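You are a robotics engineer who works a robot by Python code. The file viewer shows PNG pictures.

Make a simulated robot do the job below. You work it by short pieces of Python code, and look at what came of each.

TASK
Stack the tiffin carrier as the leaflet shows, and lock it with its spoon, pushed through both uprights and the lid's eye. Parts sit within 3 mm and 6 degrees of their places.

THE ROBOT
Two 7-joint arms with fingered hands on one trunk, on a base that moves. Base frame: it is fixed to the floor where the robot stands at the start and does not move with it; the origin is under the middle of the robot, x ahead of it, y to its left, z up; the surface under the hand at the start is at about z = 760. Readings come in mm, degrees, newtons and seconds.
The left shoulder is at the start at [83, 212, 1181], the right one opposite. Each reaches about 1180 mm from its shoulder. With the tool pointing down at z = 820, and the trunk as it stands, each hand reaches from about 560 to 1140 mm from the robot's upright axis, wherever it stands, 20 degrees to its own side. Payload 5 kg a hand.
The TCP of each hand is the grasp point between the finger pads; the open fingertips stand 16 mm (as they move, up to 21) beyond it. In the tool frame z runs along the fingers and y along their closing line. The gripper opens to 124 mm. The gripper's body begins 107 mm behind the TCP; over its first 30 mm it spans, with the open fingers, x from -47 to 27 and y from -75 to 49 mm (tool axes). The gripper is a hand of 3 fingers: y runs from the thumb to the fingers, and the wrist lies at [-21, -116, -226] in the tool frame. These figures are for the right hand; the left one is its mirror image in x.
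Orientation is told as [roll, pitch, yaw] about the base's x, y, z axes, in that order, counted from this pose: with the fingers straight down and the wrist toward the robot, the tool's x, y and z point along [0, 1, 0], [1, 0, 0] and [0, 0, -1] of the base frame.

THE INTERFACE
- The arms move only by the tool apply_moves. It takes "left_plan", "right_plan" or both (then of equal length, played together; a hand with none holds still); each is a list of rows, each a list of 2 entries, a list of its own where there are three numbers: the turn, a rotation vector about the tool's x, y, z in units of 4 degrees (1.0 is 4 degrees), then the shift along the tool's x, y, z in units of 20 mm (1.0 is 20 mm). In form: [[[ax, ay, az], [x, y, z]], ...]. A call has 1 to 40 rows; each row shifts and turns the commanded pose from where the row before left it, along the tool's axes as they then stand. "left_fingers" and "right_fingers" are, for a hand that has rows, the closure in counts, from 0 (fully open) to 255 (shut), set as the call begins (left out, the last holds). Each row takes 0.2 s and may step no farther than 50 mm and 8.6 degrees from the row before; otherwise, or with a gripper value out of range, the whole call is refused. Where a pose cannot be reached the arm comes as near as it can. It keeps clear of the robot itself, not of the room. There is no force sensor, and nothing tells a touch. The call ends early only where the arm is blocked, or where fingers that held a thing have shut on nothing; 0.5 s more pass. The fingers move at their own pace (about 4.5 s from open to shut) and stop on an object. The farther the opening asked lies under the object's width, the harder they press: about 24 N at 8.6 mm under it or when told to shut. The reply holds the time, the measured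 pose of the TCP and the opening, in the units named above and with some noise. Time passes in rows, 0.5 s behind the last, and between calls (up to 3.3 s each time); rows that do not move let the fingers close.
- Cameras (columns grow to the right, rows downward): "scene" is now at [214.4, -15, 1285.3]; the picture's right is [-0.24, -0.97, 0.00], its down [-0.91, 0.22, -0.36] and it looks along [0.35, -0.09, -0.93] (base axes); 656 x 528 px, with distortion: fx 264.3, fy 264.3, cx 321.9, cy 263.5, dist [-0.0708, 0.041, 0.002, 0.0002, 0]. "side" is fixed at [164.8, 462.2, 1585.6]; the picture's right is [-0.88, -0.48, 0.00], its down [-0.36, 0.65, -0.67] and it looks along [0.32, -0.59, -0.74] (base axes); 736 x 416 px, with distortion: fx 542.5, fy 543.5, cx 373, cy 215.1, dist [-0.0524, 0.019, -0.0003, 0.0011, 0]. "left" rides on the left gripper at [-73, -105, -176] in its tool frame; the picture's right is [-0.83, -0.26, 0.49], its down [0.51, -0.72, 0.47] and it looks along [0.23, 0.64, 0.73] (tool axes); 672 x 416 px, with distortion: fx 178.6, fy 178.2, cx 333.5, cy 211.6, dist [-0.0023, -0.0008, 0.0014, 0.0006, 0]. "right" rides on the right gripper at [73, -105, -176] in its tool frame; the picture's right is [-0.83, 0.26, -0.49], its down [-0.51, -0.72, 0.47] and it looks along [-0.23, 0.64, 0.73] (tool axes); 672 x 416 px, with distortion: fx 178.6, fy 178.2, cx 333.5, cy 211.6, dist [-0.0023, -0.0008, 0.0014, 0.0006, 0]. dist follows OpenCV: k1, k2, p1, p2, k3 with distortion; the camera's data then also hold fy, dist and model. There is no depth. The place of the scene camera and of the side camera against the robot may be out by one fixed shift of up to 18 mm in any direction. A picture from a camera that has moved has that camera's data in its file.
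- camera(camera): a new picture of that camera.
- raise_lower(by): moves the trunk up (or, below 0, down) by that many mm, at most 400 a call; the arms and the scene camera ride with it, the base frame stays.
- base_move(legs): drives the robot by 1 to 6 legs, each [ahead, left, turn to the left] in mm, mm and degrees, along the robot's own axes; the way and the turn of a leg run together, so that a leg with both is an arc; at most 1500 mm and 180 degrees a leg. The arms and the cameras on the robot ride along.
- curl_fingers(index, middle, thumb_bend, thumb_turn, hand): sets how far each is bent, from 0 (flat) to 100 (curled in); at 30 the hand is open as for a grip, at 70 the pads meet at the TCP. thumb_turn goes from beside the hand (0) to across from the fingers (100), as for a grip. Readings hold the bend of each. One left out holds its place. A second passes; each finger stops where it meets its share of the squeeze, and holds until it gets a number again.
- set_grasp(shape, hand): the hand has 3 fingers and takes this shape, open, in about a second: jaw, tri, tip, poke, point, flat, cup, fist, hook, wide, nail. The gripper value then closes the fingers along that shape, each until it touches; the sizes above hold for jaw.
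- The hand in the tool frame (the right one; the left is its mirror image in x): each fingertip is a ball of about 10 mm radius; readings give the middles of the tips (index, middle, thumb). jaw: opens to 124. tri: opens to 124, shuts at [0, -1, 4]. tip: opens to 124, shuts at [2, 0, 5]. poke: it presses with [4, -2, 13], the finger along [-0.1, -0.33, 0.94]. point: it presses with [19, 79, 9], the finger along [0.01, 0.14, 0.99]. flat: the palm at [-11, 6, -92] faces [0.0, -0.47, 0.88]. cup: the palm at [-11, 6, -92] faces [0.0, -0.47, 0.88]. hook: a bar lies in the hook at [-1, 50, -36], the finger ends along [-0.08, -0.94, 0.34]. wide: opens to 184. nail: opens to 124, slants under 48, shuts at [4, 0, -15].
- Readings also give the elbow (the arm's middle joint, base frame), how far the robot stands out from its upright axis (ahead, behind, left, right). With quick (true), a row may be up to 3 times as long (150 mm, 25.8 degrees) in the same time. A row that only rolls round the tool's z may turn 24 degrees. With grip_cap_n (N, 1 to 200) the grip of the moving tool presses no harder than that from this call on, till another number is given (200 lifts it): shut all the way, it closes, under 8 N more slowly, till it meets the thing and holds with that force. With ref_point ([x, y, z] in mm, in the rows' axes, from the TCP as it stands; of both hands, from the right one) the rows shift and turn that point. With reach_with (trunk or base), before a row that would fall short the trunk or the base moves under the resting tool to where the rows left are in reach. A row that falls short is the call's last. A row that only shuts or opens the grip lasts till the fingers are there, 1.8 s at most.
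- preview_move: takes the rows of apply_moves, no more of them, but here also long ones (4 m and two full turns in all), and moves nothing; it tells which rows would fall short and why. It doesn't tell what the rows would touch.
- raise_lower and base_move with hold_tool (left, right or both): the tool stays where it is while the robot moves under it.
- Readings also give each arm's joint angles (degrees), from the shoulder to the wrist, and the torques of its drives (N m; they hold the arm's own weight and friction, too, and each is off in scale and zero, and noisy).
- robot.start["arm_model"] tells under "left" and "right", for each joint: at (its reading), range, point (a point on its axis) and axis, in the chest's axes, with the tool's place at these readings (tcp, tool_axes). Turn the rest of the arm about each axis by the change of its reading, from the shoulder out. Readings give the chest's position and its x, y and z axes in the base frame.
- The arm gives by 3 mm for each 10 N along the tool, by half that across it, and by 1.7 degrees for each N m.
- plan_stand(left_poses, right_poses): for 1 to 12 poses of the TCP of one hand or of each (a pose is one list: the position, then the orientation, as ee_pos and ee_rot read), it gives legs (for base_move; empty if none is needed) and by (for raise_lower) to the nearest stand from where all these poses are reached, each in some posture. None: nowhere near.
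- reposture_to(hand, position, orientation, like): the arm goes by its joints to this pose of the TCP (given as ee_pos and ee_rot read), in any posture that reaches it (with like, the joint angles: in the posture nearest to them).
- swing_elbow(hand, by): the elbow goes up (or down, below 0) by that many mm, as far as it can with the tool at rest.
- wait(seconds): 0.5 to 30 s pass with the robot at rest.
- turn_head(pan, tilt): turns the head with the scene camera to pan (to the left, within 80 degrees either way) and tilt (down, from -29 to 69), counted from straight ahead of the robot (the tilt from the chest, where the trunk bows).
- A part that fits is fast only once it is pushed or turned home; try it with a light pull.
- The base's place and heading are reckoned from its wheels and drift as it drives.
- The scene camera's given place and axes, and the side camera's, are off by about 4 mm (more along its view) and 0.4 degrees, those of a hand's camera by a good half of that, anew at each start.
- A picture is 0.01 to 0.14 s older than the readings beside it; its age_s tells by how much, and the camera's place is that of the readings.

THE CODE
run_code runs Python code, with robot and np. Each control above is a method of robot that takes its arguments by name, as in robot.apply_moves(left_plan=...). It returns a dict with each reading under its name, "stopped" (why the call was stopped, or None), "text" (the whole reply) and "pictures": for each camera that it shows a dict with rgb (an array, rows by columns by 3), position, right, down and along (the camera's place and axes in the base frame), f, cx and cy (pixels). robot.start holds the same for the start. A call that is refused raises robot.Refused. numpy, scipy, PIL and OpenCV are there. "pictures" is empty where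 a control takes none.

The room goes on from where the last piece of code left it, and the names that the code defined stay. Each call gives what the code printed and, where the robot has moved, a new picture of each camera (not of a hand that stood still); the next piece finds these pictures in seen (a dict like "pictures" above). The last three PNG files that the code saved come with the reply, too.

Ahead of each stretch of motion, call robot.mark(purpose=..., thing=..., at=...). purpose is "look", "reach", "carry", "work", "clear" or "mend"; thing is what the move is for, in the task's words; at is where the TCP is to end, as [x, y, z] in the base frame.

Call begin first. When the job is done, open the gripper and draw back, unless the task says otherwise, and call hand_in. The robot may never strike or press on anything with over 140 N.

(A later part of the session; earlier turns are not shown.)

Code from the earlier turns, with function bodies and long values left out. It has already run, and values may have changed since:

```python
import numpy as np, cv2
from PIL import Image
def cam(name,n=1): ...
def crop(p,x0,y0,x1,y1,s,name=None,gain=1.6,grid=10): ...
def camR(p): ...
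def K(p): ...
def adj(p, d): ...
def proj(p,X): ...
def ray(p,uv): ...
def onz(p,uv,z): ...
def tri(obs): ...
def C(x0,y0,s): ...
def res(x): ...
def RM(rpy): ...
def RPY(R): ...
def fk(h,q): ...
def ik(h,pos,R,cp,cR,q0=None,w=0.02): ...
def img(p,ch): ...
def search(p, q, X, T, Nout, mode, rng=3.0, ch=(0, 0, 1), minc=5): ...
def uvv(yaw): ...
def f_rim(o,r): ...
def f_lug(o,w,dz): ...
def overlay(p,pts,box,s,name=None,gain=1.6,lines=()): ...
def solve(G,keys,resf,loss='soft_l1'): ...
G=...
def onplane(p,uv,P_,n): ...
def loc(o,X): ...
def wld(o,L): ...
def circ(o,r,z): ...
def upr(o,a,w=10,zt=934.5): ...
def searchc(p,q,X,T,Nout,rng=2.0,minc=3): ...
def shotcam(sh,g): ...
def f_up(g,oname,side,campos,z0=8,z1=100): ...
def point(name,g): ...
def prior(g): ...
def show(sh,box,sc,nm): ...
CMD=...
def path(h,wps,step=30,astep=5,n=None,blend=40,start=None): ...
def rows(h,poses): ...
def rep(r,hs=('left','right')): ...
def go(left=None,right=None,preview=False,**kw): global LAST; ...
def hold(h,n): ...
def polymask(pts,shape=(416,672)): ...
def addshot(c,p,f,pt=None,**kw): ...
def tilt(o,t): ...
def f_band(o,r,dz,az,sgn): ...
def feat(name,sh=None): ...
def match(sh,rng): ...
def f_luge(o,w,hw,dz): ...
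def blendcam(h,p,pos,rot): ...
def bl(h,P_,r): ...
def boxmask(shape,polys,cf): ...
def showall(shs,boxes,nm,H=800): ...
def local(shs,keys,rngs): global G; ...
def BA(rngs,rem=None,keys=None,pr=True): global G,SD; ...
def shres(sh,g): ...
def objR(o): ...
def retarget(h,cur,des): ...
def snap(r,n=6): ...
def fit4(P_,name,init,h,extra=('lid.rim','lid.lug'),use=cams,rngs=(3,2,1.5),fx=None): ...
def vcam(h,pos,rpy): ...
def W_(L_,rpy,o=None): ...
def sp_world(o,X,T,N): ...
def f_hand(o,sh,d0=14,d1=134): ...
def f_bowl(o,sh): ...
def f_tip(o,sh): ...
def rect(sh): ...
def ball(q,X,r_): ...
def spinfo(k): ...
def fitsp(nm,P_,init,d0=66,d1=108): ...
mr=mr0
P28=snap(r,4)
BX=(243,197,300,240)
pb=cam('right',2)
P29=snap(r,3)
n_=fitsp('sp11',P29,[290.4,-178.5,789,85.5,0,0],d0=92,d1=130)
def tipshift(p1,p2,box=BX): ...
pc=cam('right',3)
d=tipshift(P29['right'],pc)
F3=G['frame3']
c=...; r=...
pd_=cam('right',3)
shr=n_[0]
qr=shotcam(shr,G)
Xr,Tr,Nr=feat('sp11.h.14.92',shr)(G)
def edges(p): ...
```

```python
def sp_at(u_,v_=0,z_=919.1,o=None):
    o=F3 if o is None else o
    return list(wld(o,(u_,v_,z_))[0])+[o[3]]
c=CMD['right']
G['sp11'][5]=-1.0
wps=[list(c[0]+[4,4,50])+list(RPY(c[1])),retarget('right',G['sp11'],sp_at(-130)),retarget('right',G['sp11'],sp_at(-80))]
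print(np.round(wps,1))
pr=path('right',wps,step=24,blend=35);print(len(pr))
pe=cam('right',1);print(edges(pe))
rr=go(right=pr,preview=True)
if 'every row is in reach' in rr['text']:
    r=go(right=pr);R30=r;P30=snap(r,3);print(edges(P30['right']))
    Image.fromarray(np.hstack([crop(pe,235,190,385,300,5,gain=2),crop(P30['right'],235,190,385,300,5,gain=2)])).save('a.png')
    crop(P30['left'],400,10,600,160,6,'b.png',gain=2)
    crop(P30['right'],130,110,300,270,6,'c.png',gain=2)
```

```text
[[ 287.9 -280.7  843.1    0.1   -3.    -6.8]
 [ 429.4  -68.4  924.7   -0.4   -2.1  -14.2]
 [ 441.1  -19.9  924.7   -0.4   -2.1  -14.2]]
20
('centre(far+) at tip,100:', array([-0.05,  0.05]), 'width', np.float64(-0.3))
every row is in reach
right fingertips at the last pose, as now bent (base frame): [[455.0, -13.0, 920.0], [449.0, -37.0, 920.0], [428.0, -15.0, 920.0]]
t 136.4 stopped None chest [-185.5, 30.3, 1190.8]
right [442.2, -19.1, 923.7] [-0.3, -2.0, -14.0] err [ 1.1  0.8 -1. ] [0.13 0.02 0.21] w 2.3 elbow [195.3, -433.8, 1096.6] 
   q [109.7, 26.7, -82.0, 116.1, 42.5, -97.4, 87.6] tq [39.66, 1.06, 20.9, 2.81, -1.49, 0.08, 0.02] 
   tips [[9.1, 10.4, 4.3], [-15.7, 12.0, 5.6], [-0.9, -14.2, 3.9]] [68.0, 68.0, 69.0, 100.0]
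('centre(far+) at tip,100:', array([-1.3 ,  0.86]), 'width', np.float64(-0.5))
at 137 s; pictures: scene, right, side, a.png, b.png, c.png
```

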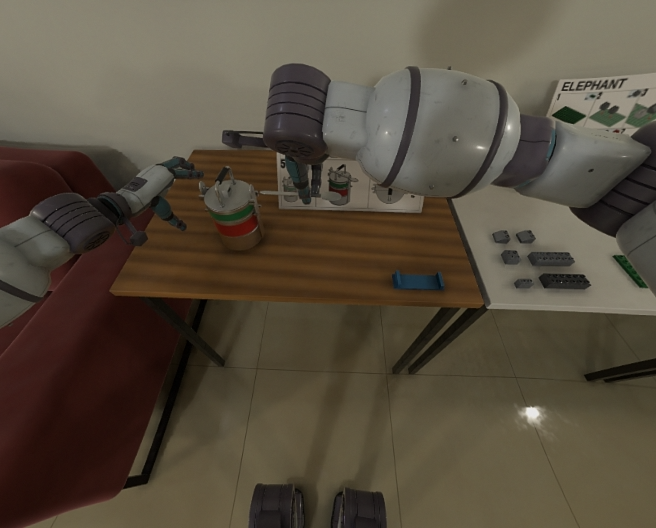

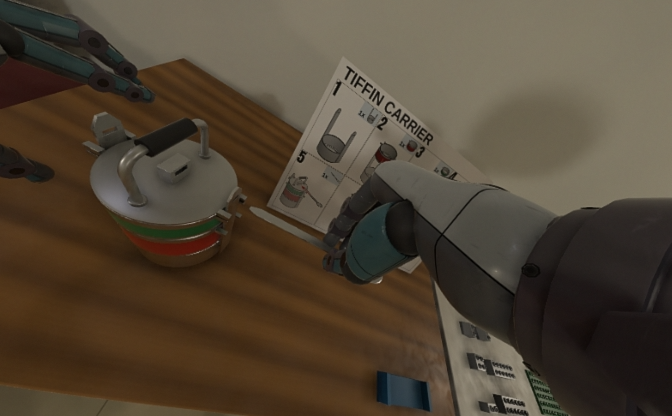

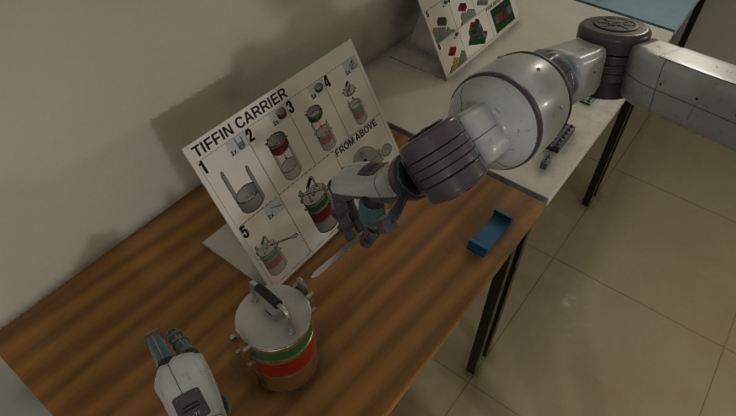

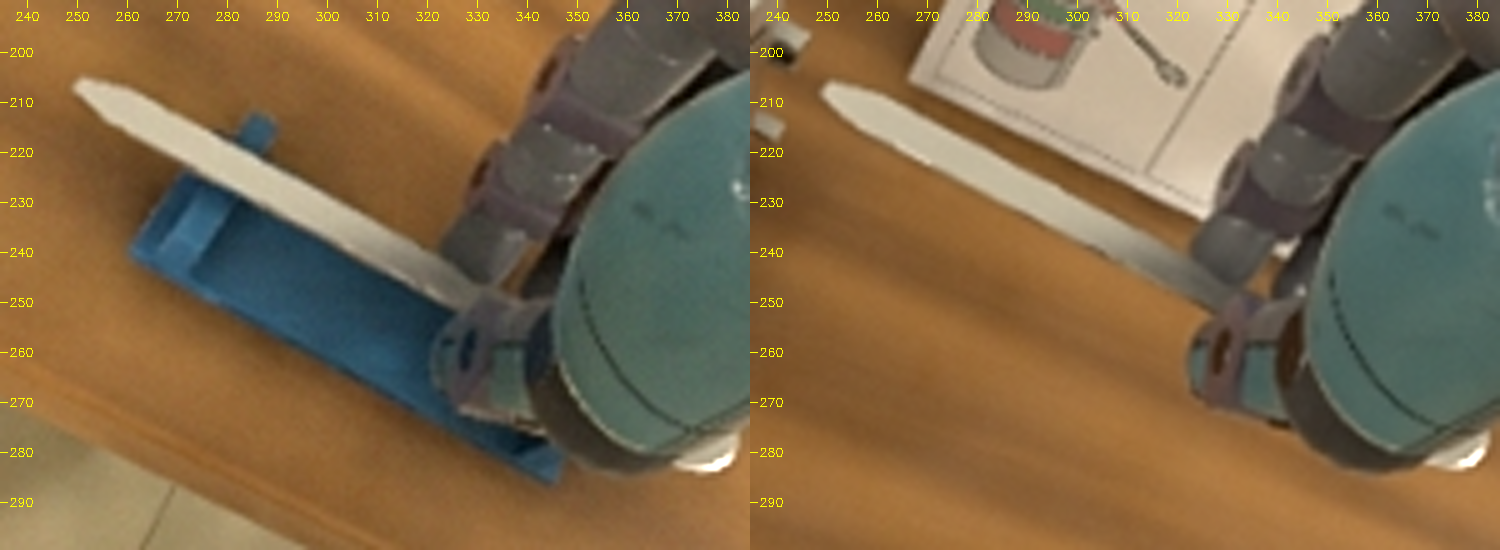

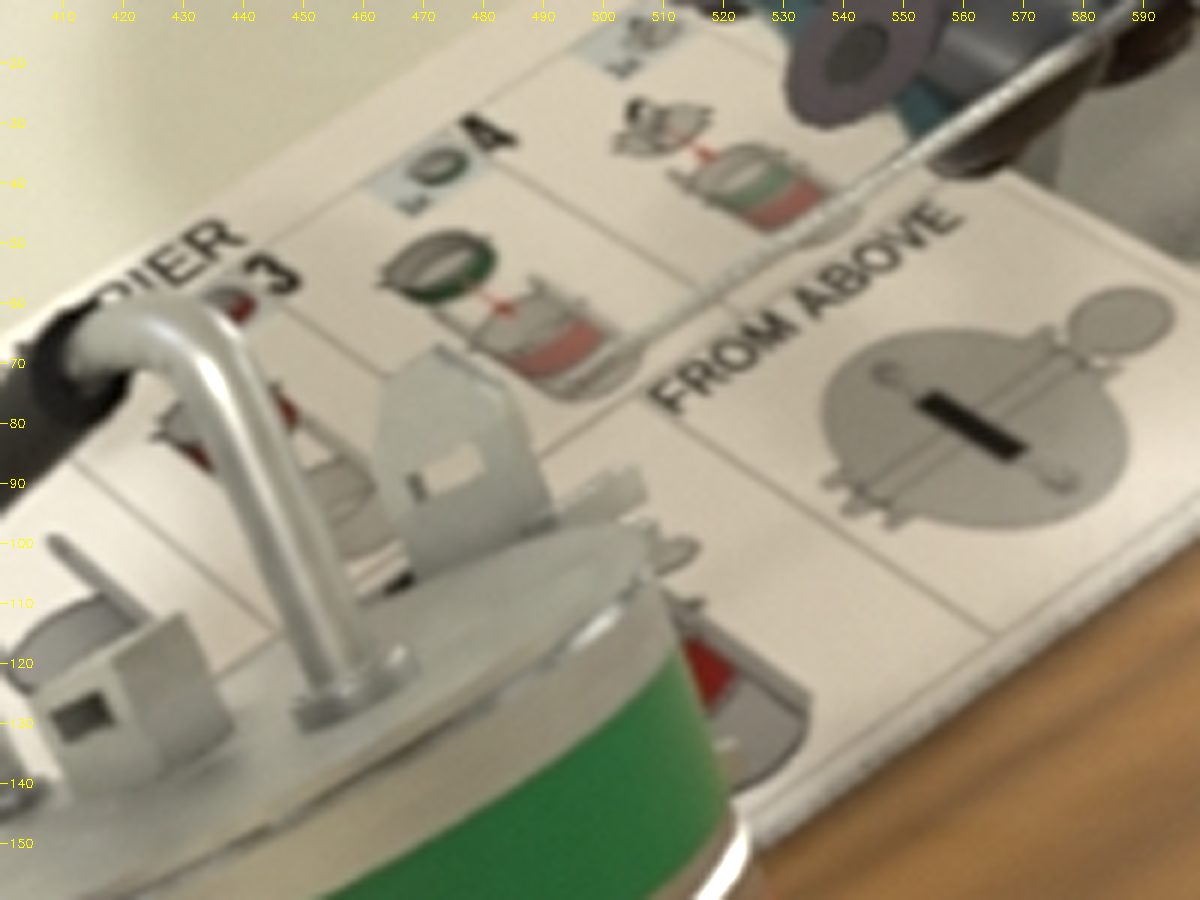

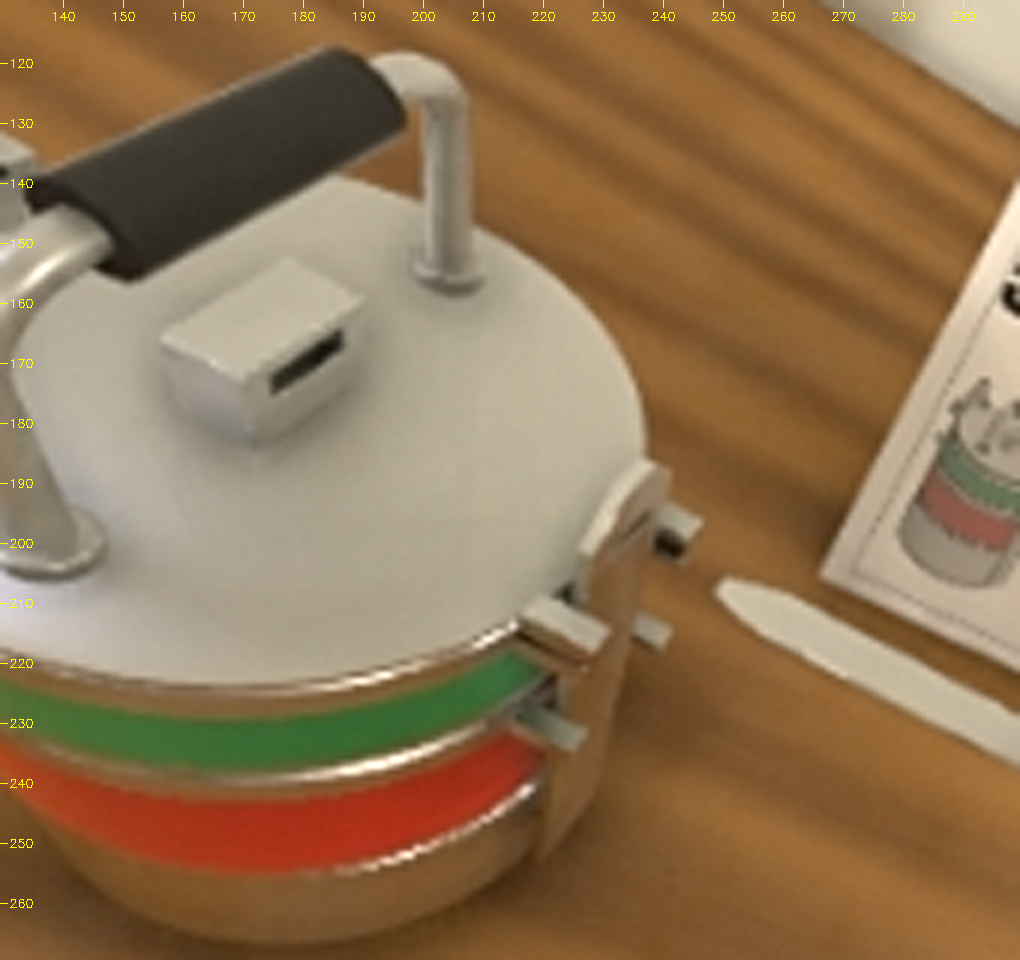

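```python
G['frame4']=G['frame3']+[-0.6,0,0,0];G['red30']=G['red11']+[-.6,0,0,0,0,0];G['green30']=G['green11']+[-.6,0,0,0,0,0]
STK=['green30.bt','green30.bb','red30.bt','red30.bb']
G['sp12']=np.r_[sp_at(-80),0,0];cr=C(130,110,6)
n30=[addshot('right',P30['right'],STK+['sp12.h.14.92','sp12.tip','sp12.bowl','frame4.uL.90.108'],pt={'lfL':cr(820,576),'frame4.topR':cr(623,497)},mask=mr),
addshot('scene',P30['scene'],STK),addshot('side',P30['side'],STK+['sp12.h.14.70','sp12.tip']),
addshot('left',P30['left'],STK+['frame4.uR.94.108'],pt={'frame4.slotR':C(400,10,6)(452,469)})]
local(n30,['sp12','frame4','red30','green30'],[3,2,1.5]);spinfo('sp12')
F4=G['frame4'];print(loc(F4,[G['sp12'][:3]-d*objR(G['sp12'])[:,0] for d in(0,100)]).round(2))
def rectify(p,q,o,mode,u0,u1,s=6,z0=919.1,half=16,v0=0,arr=None):
    us,ws=np.meshgrid(np.arange(u1,u0,-1/s),np.arange(half,-half,-1/s))
    L_=np.c_[us.ravel(),0*us.ravel()+v0,z0+ws.ravel()] if mode=='side' else np.c_[us.ravel(),-ws.ravel(),z0+0*ws.ravel()]
    uv=proj(q,wld(o,L_)).astype(np.float32)
    a=(p['f32']*2 if arr is None else arr).astype(np.float32)
    c=np.clip(cv2.remap(a,uv[:,0].reshape(us.shape),uv[:,1].reshape(us.shape),cv2.INTER_CUBIC),0,255).astype(np.uint8).copy()
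    for u_ in range(int(np.ceil(u0/10))*10,int(u1)+1,10):
        X=int((u1-u_)*s);cv2.putText(c,str(u_),(X-12,12),0,0.4,(255,255,0),1);cv2.line(c,(X,14),(X,20),(255,255,0),1)
        cv2.line(c,(X-4,half*s),(X+4,half*s),(255,0,255),1)
        for k in(-5,5): cv2.line(c,(X-2,(half+k)*s),(X+2,(half+k)*s),(0,255,255),1)
    return c
def aligned_diff(p,bg):
    a=p['f32'].astype(np.float32);b=bg['f32'].astype(np.float32)
    W_=np.eye(2,3,dtype=np.float32);m=np.zeros(a.shape[:2],np.uint8);m[60:130,515:620]=1;m[25:55,460:520]=1
    _,W_=cv2.findTransformECC(a.mean(2),b.mean(2),W_,cv2.MOTION_TRANSLATION,(3,50,1e-5),m,1)
    b=cv2.warpAffine(b,W_,a.shape[1::-1],flags=cv2.INTER_CUBIC+cv2.WARP_INVERSE_MAP);b*=a[m>0].mean(0)/b[m>0].mean(0)
    return 128+(a-b)*5
ql=shotcam(n30[3],G);qr2=shotcam(n30[0],G)
Image.fromarray(np.vstack([rectify(P30['left'],ql,F4,'side',-200,-40,10,half=12),rectify(P30['left'],ql,F4,'side',-200,-40,10,half=12,arr=aligned_diff(P30['left'],P29['left'])),rectify(P30['right'],qr2,F4,'top',-200,-40,10),rectify(P30['right'],qr2,F4,'top',-80,80,10)])).save('a.png')
showall(n30[:1],[(80,100,390,290)],'b.png',H=950)
```

```text
code6:61: RuntimeWarning: invalid value encountered in sqrt
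  sd=np.sqrt(np.diag(np.linalg.pinv(s.jac.T@s.jac)))
cost 67.9 367
sp12 [463.03  85.47 921.5   77.91   1.5    5.72] [0.59 0.47 1.03 0.36 0.57 1.33]
frame4 [483.55 161.58 813.95  75.34] [0.37 0.5  0.89 0.3 ]
red30 [  483.13   160.8    865.77 82810.84     0.23     0.25] [0.35 0.32 0.86 0.   0.22 0.19]
green30 [   483.02    161.69    900.44 -60817.4       0.39      0.21] [0.34 0.31 0.81  nan 0.29 0.27]
s86 [ 0.07  0.06 -0.3   0.11  0.02 -0.01] [0.54 0.47 0.77 0.11 0.1  0.09]
s87 [ 0.31  0.06 -0.44 -0.05  0.04 -0.  ] [0.88 0.83 1.01 0.08 0.08 0.11]
s89 [-0.36  0.99  0.64 -0.04  0.01  0.1 ] [0.59 0.58 0.59 0.11 0.11 0.13]
sp12 tip [463.   85.5 921.5] yaw 77.89 pitch 0.26 roll 5.9 z at 82,129 [np.float64(921.1), np.float64(920.9)]
[[ -78.83    0.59  921.5 ]
 [-178.73   -3.87  921.04]]
at 137 s; pictures: a.png, b.png
```

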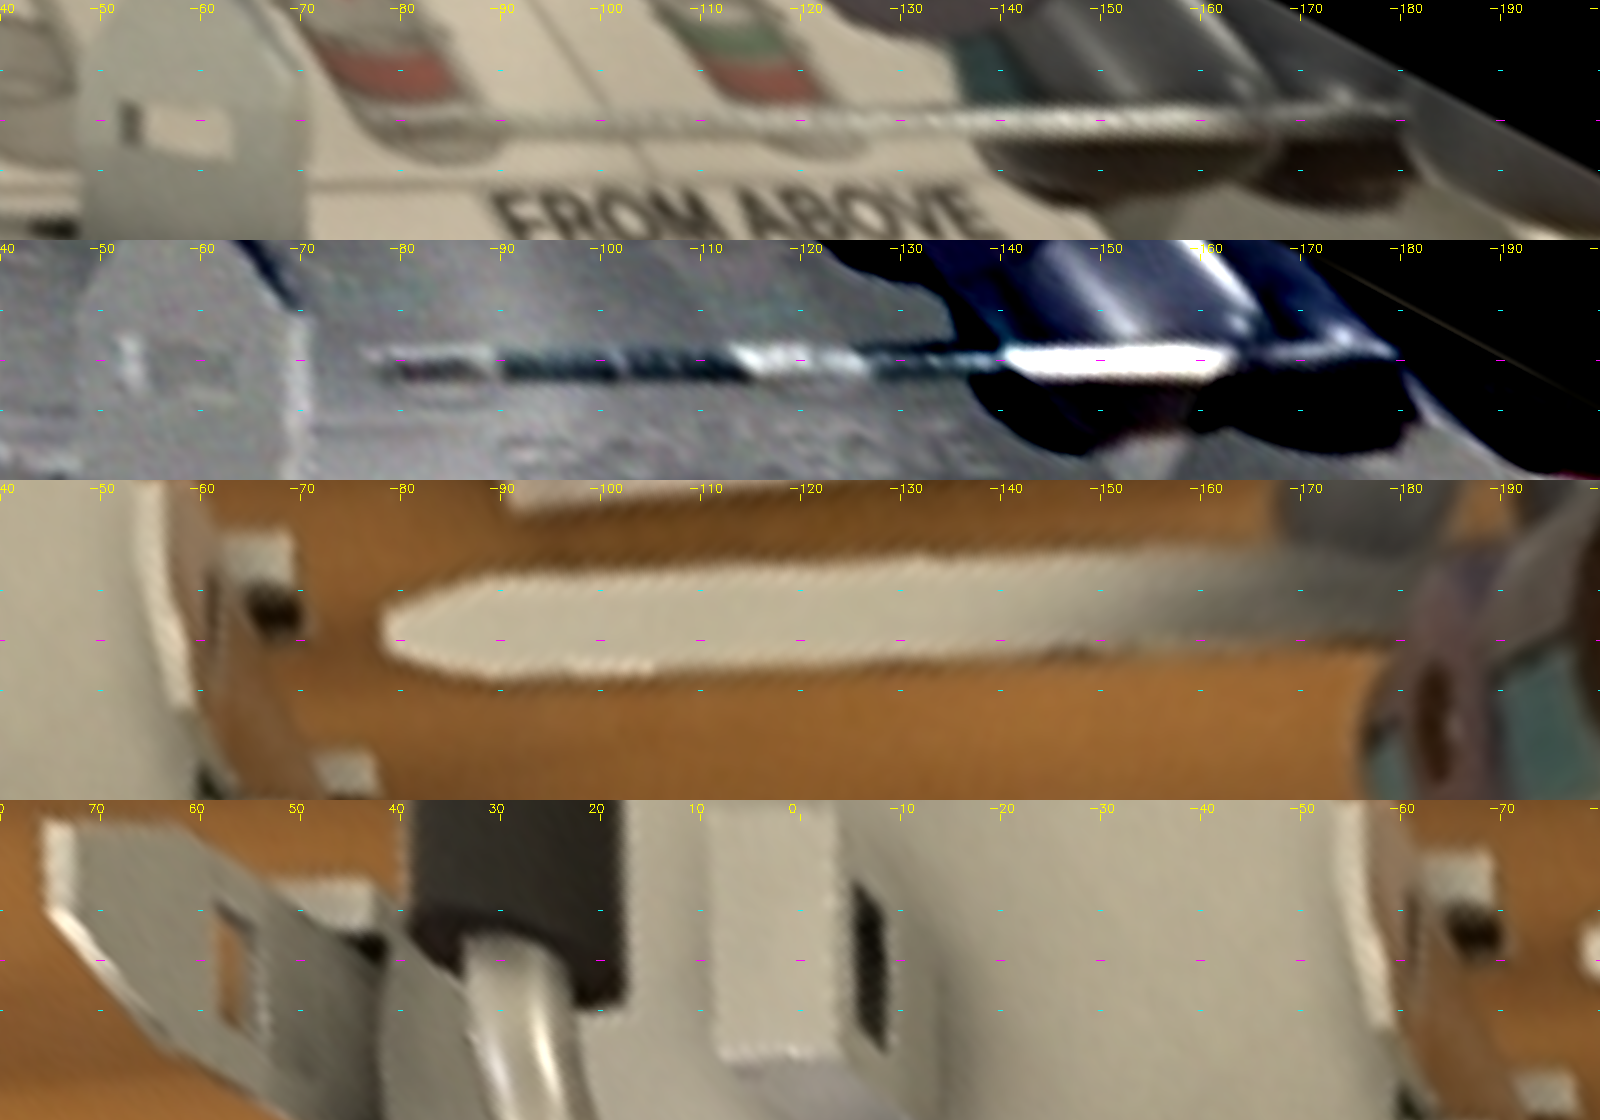

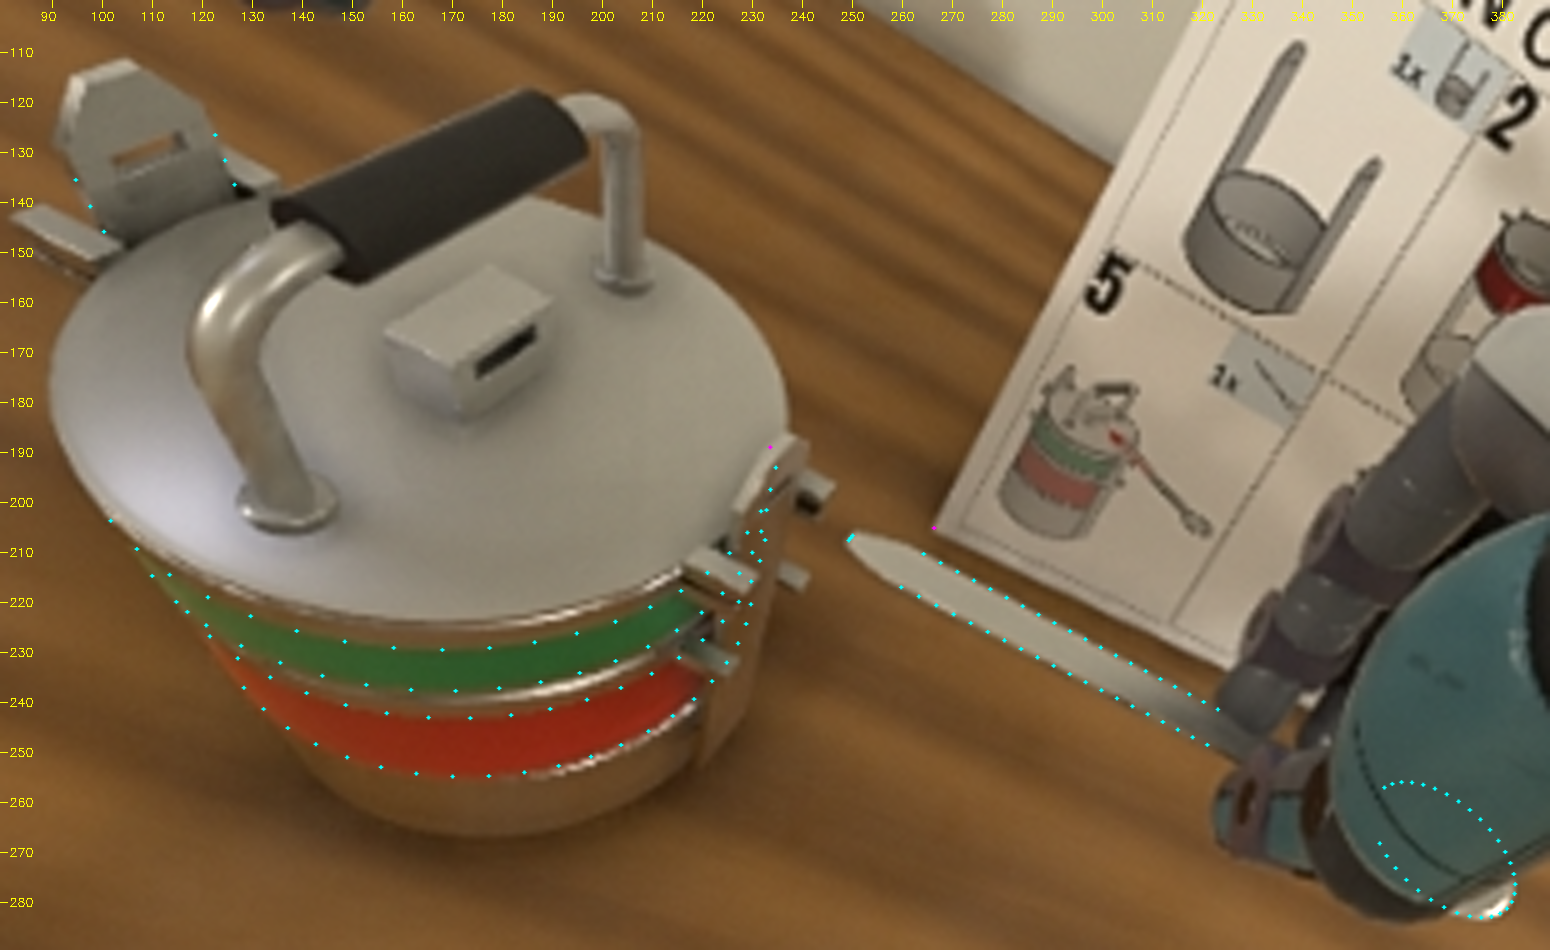

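```python
cur=np.r_[wld(F4,(-78.8,-0.1,918.8))[0],77.9,2*uvv(77.9)[0][:2]]
G['frame4']=np.r_[wld(F4,(-0.6,-0.92,813.95))[0],76.3];F4=G['frame4'].copy();G['red30'][3]=G['green30'][3]=76
ZS=917.9
pr=path('right',[retarget('right',cur,sp_at(-72,0,ZS,F4)),retarget('right',cur,sp_at(-64.5,0,ZS,F4))],n=5,blend=3)
robot.mark(purpose="work",thing="spoon",at=[float(a) for a in retarget('right',cur,sp_at(28,0,ZS,F4))[:3]])
r=go(right=pr)
def look(r,utip,n=3,vis=92):
    global PL,QL,QR
    P_=snap(r,n);PL=P_
    a=addshot('right',P_['right'],list(STK),mask=mr);b=addshot('left',P_['left'],list(STK))
    for x,y in((a,n30[0]),(b,n30[3])): G[x['k']]=G[y['k']].copy()
    local([a],[],[3,1.5]);QR=shotcam(a,G);QL=ql
    u0=min(utip-110,-90);u1=u0+160
    rows_=[rectify(P_['left'],QL,F4,'side',u0,u1,10,z0=ZS,half=10),rectify(P_['left'],QL,F4,'side',u0,u1,10,z0=ZS,half=10,arr=aligned_diff(P_['left'],P29['left'])),rectify(P_['right'],QR,F4,'top',u0,u1,10,z0=ZS,half=13),rectify(P_['right'],QR,F4,'top',-80,80,10,z0=ZS,half=13),rectify(P_['left'],QL,F4,'side',-80,80,10,z0=ZS,half=10),rectify(P_['left'],QL,F4,'side',-80,80,10,z0=ZS,half=10,arr=aligned_diff(P_['left'],P29['left']))]
    Image.fromarray(np.vstack([x[:,:1600] for x in rows_])).save('a.png')
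    print(edges(P_['right']))
look(r,-64)
```

```text
t 138.3 stopped None chest [-185.6, 30.4, 1190.8]
right [443.6, -3.8, 923.7] [-0.1, -4.1, -15.8] err [ 0.3  2.6 -0.1] [ 0.22 -0.11  0.03] w 2.1 elbow [206.7, -419.0, 1091.6] 
   q [109.5, 24.3, -82.5, 115.6, 40.1, -99.6, 90.2] tq [40.52, 1.1, 20.63, 2.45, -1.32, 0.28, -0.11] 
   tips [[9.1, 10.4, 4.3], [-15.7, 12.0, 5.6], [0.4, -14.0, 4.0]] [68.0, 69.0, 69.0, 100.0]
cost 7.3 61
s90 [ 0.59 -0.59 -0.12  0.07  0.07  0.02] [0.7  0.4  0.73 0.11 0.11 0.11]
('centre(far+) at tip,100:', array([-0.68,  0.43]), 'width', np.float64(-0.4))
at 139 s; pictures: scene, right, side, a.png
```

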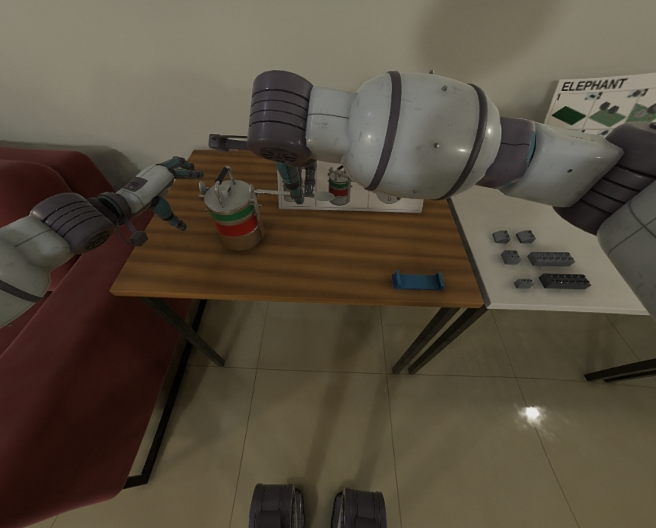

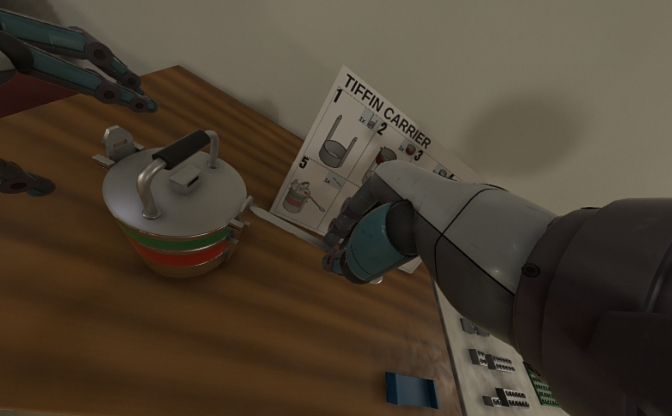

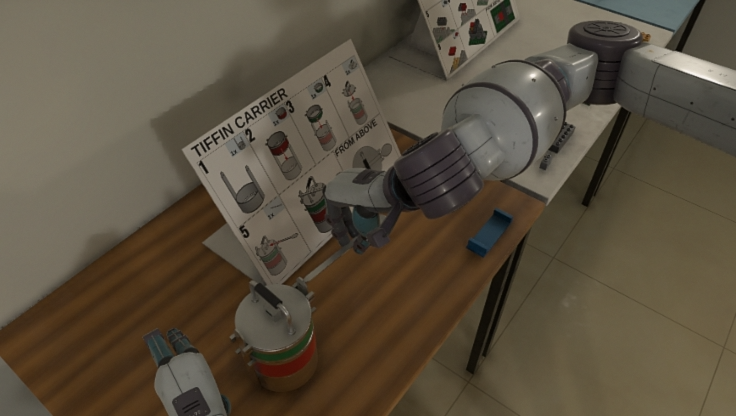

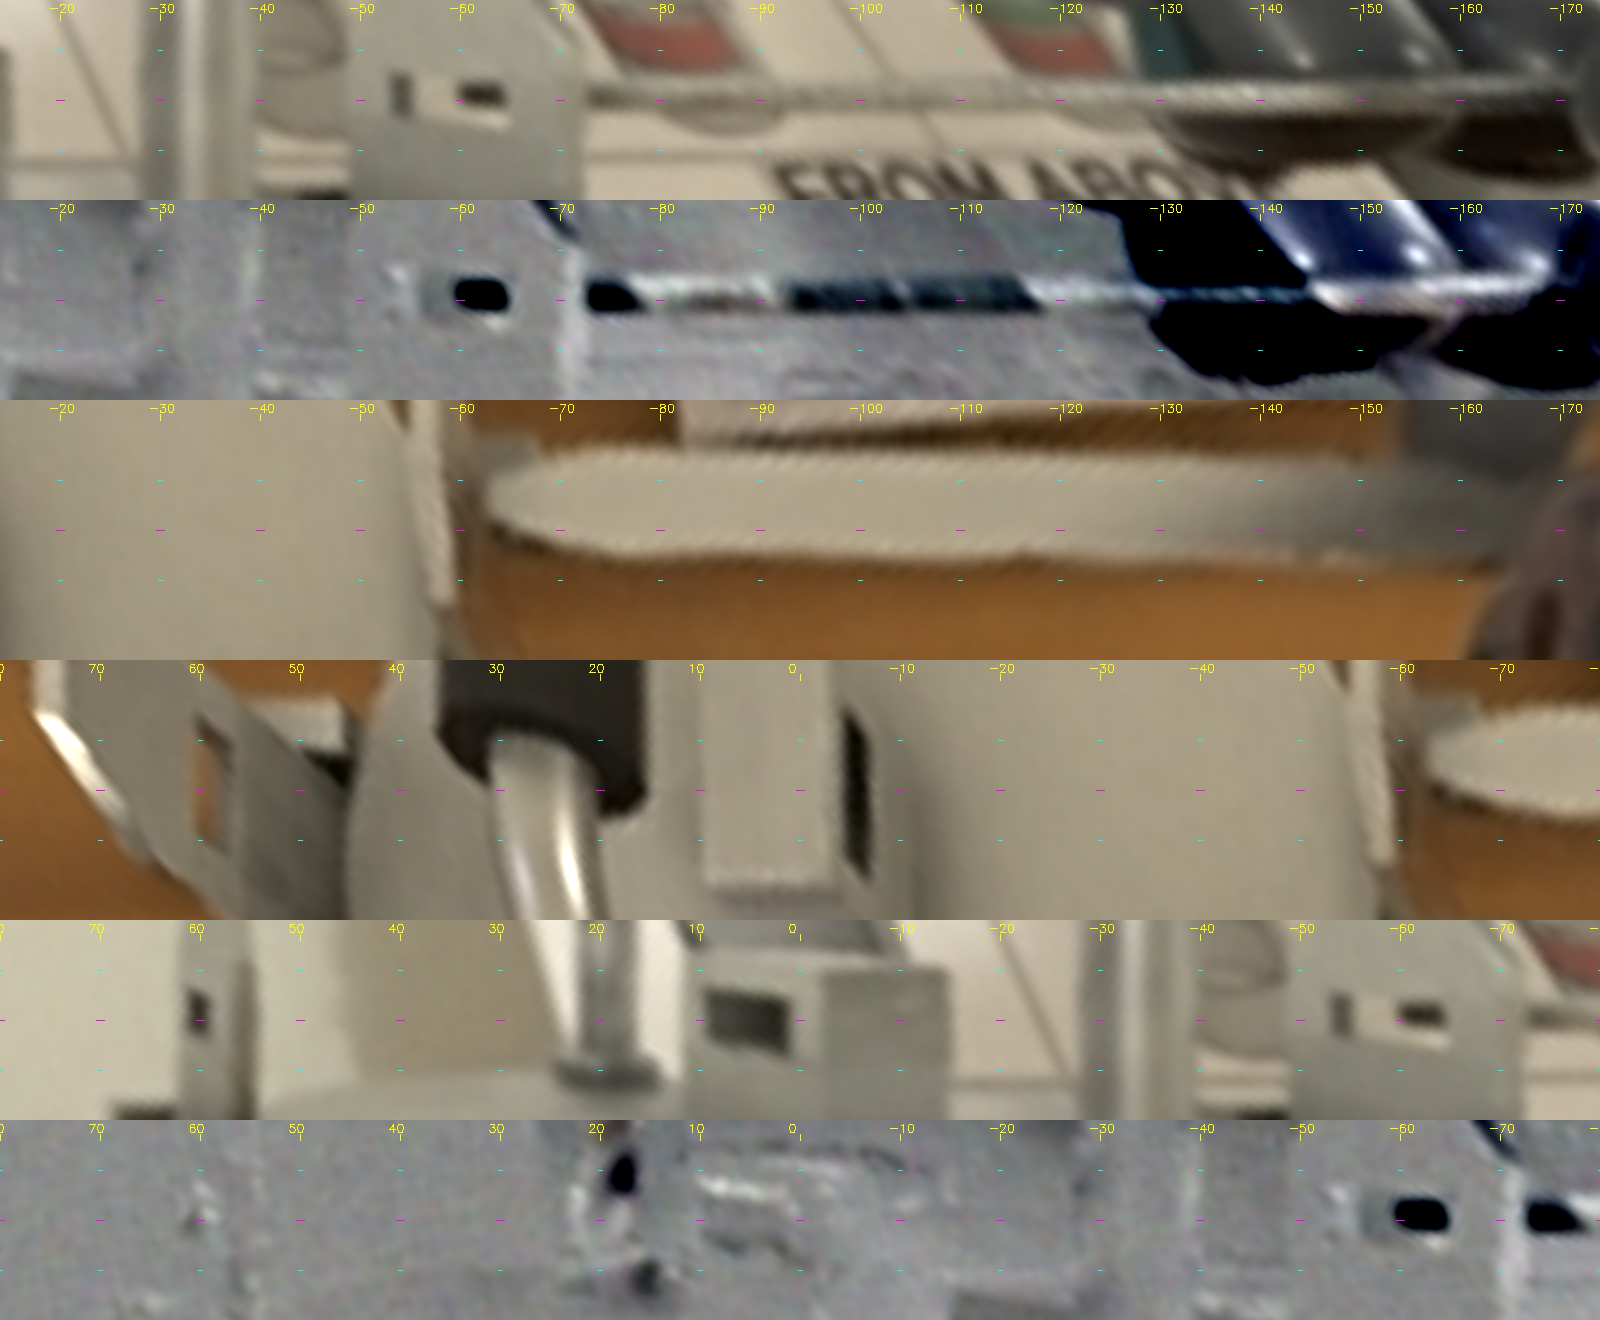

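```python
cur=np.r_[wld(F4,(-63,-1.3,ZS+0.5))[0],F4[3]-0.7,0,0]
p1=path('right',[retarget('right',cur,sp_at(-52,0,ZS+0.1,F4))],n=4)
pr=p1+path('right',[retarget('right',cur,sp_at(-14,0,ZS+0.1,F4))],n=7,start=p1[-1])
r=go(right=pr)
look(r,-14)
```

```text
t 143.3 stopped None chest [-185.5, 30.5, 1190.3]
right [455.7, 42.2, 923.1] [-0.2, -4.1, -15.3] err [ 0.7  1.  -0.3] [ 0.13 -0.08 -0.18] w 2.2 elbow [227.8, -370.7, 1092.0] 
   q [110.0, 18.6, -83.1, 111.3, 39.8, -100.2, 90.9] tq [41.11, 0.42, 20.67, 2.52, -1.5, 0.11, -0.05] 
   tips [[8.7, 10.9, 6.8], [-15.7, 12.0, 5.6], [1.6, -13.9, 3.2]] [68.0, 68.0, 69.0, 100.0]
cost 30.0 72
s92 [ 0.32 -0.5  -0.05  0.06  0.09 -0.01] [0.6  0.4  0.74 0.1  0.11 0.11]
('centre(far+) at tip,100:', array([-0.72,  0.29]), 'width', np.float64(-0.4))
at 144 s; pictures: scene, right, side, a.png
```

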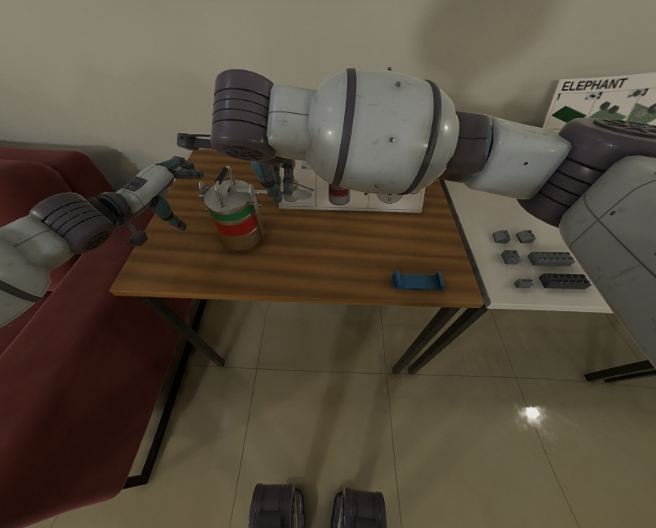

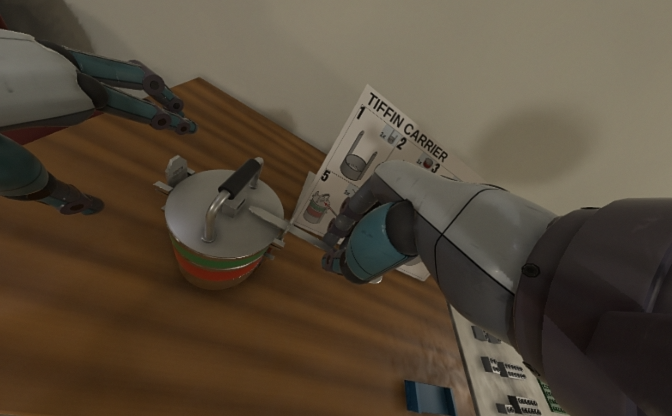

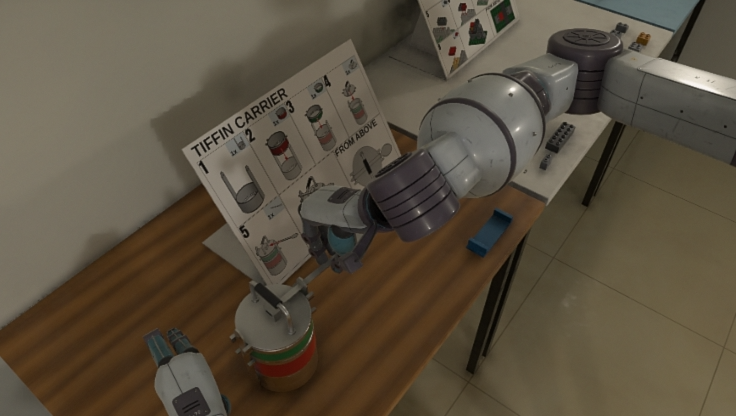

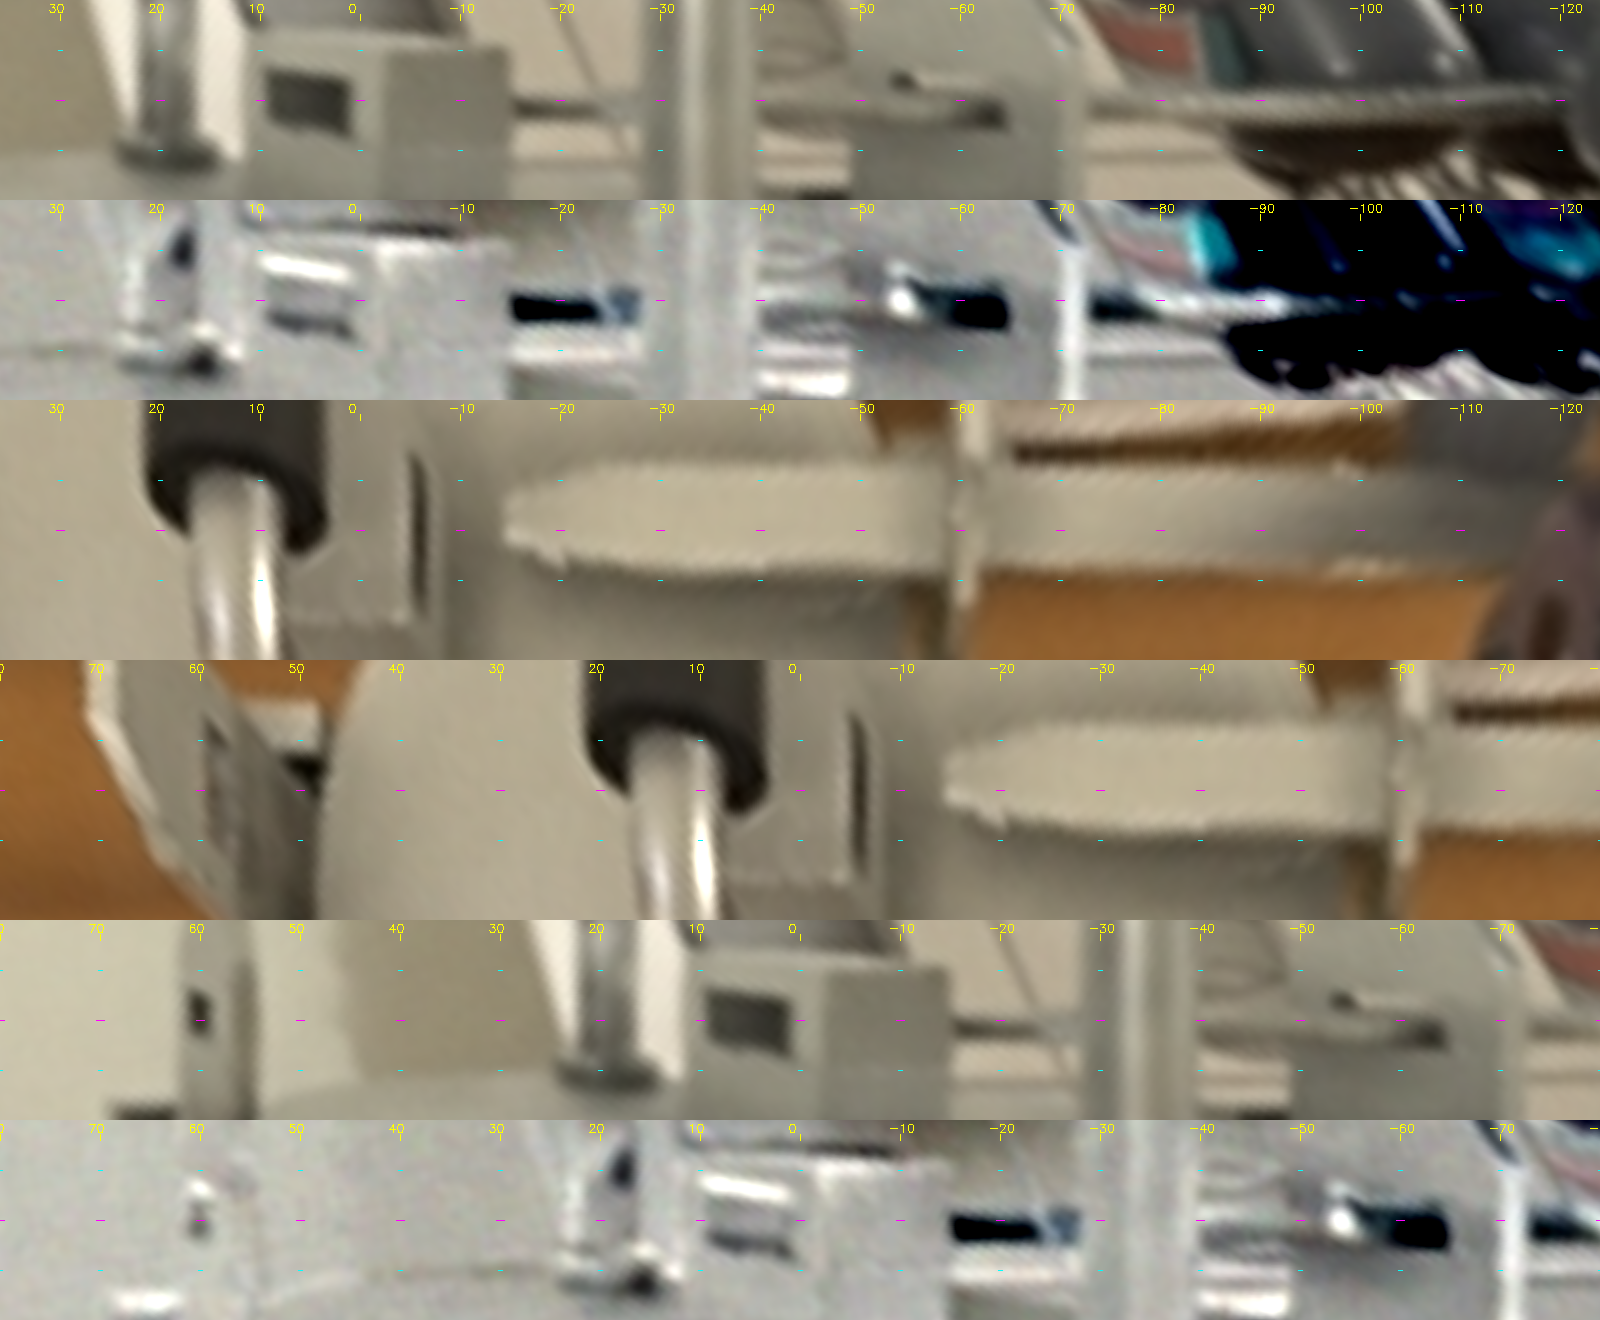

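```python
cur=np.r_[wld(F4,(-14.5,-0.7,ZS-0.6))[0],F4[3],0,0]
r=go(right=path('right',[retarget('right',cur,sp_at(-6,0,ZS-0.1,F4)),retarget('right',cur,sp_at(25,0,ZS-0.3,F4))],n=9,blend=3))
look(r,25)
crop(PL['left'],380,20,580,170,6,'b.png',gain=2);
```

```text
t 148.0 stopped None chest [-185.6, 30.3, 1190.7]
right [465.1, 79.4, 924.2] [-0.2, -4.1, -15.3] err [ 1.5 -0.4  0.5] [ 0.13 -0.08 -0.18] w 1.7 elbow [243.2, -336.1, 1095.2] 
   q [110.2, 13.9, -83.5, 107.3, 39.5, -100.6, 91.6] tq [41.17, -1.04, 20.53, 2.07, -1.5, 0.19, 0.07] 
   tips [[8.7, 10.9, 6.8], [-15.7, 12.0, 5.6], [-0.2, -14.4, 3.9]] [68.0, 68.0, 69.0, 100.0]
cost 28.2 70
s94 [-1.02 -0.16 -0.13  0.09  0.01  0.02] [0.58 0.44 0.77 0.11 0.1  0.11]
('centre(far+) at tip,100:', array([-1.01,  0.54]), 'width', np.float64(-0.3))
at 148 s; pictures: scene, right, side, a.png, b.png
```

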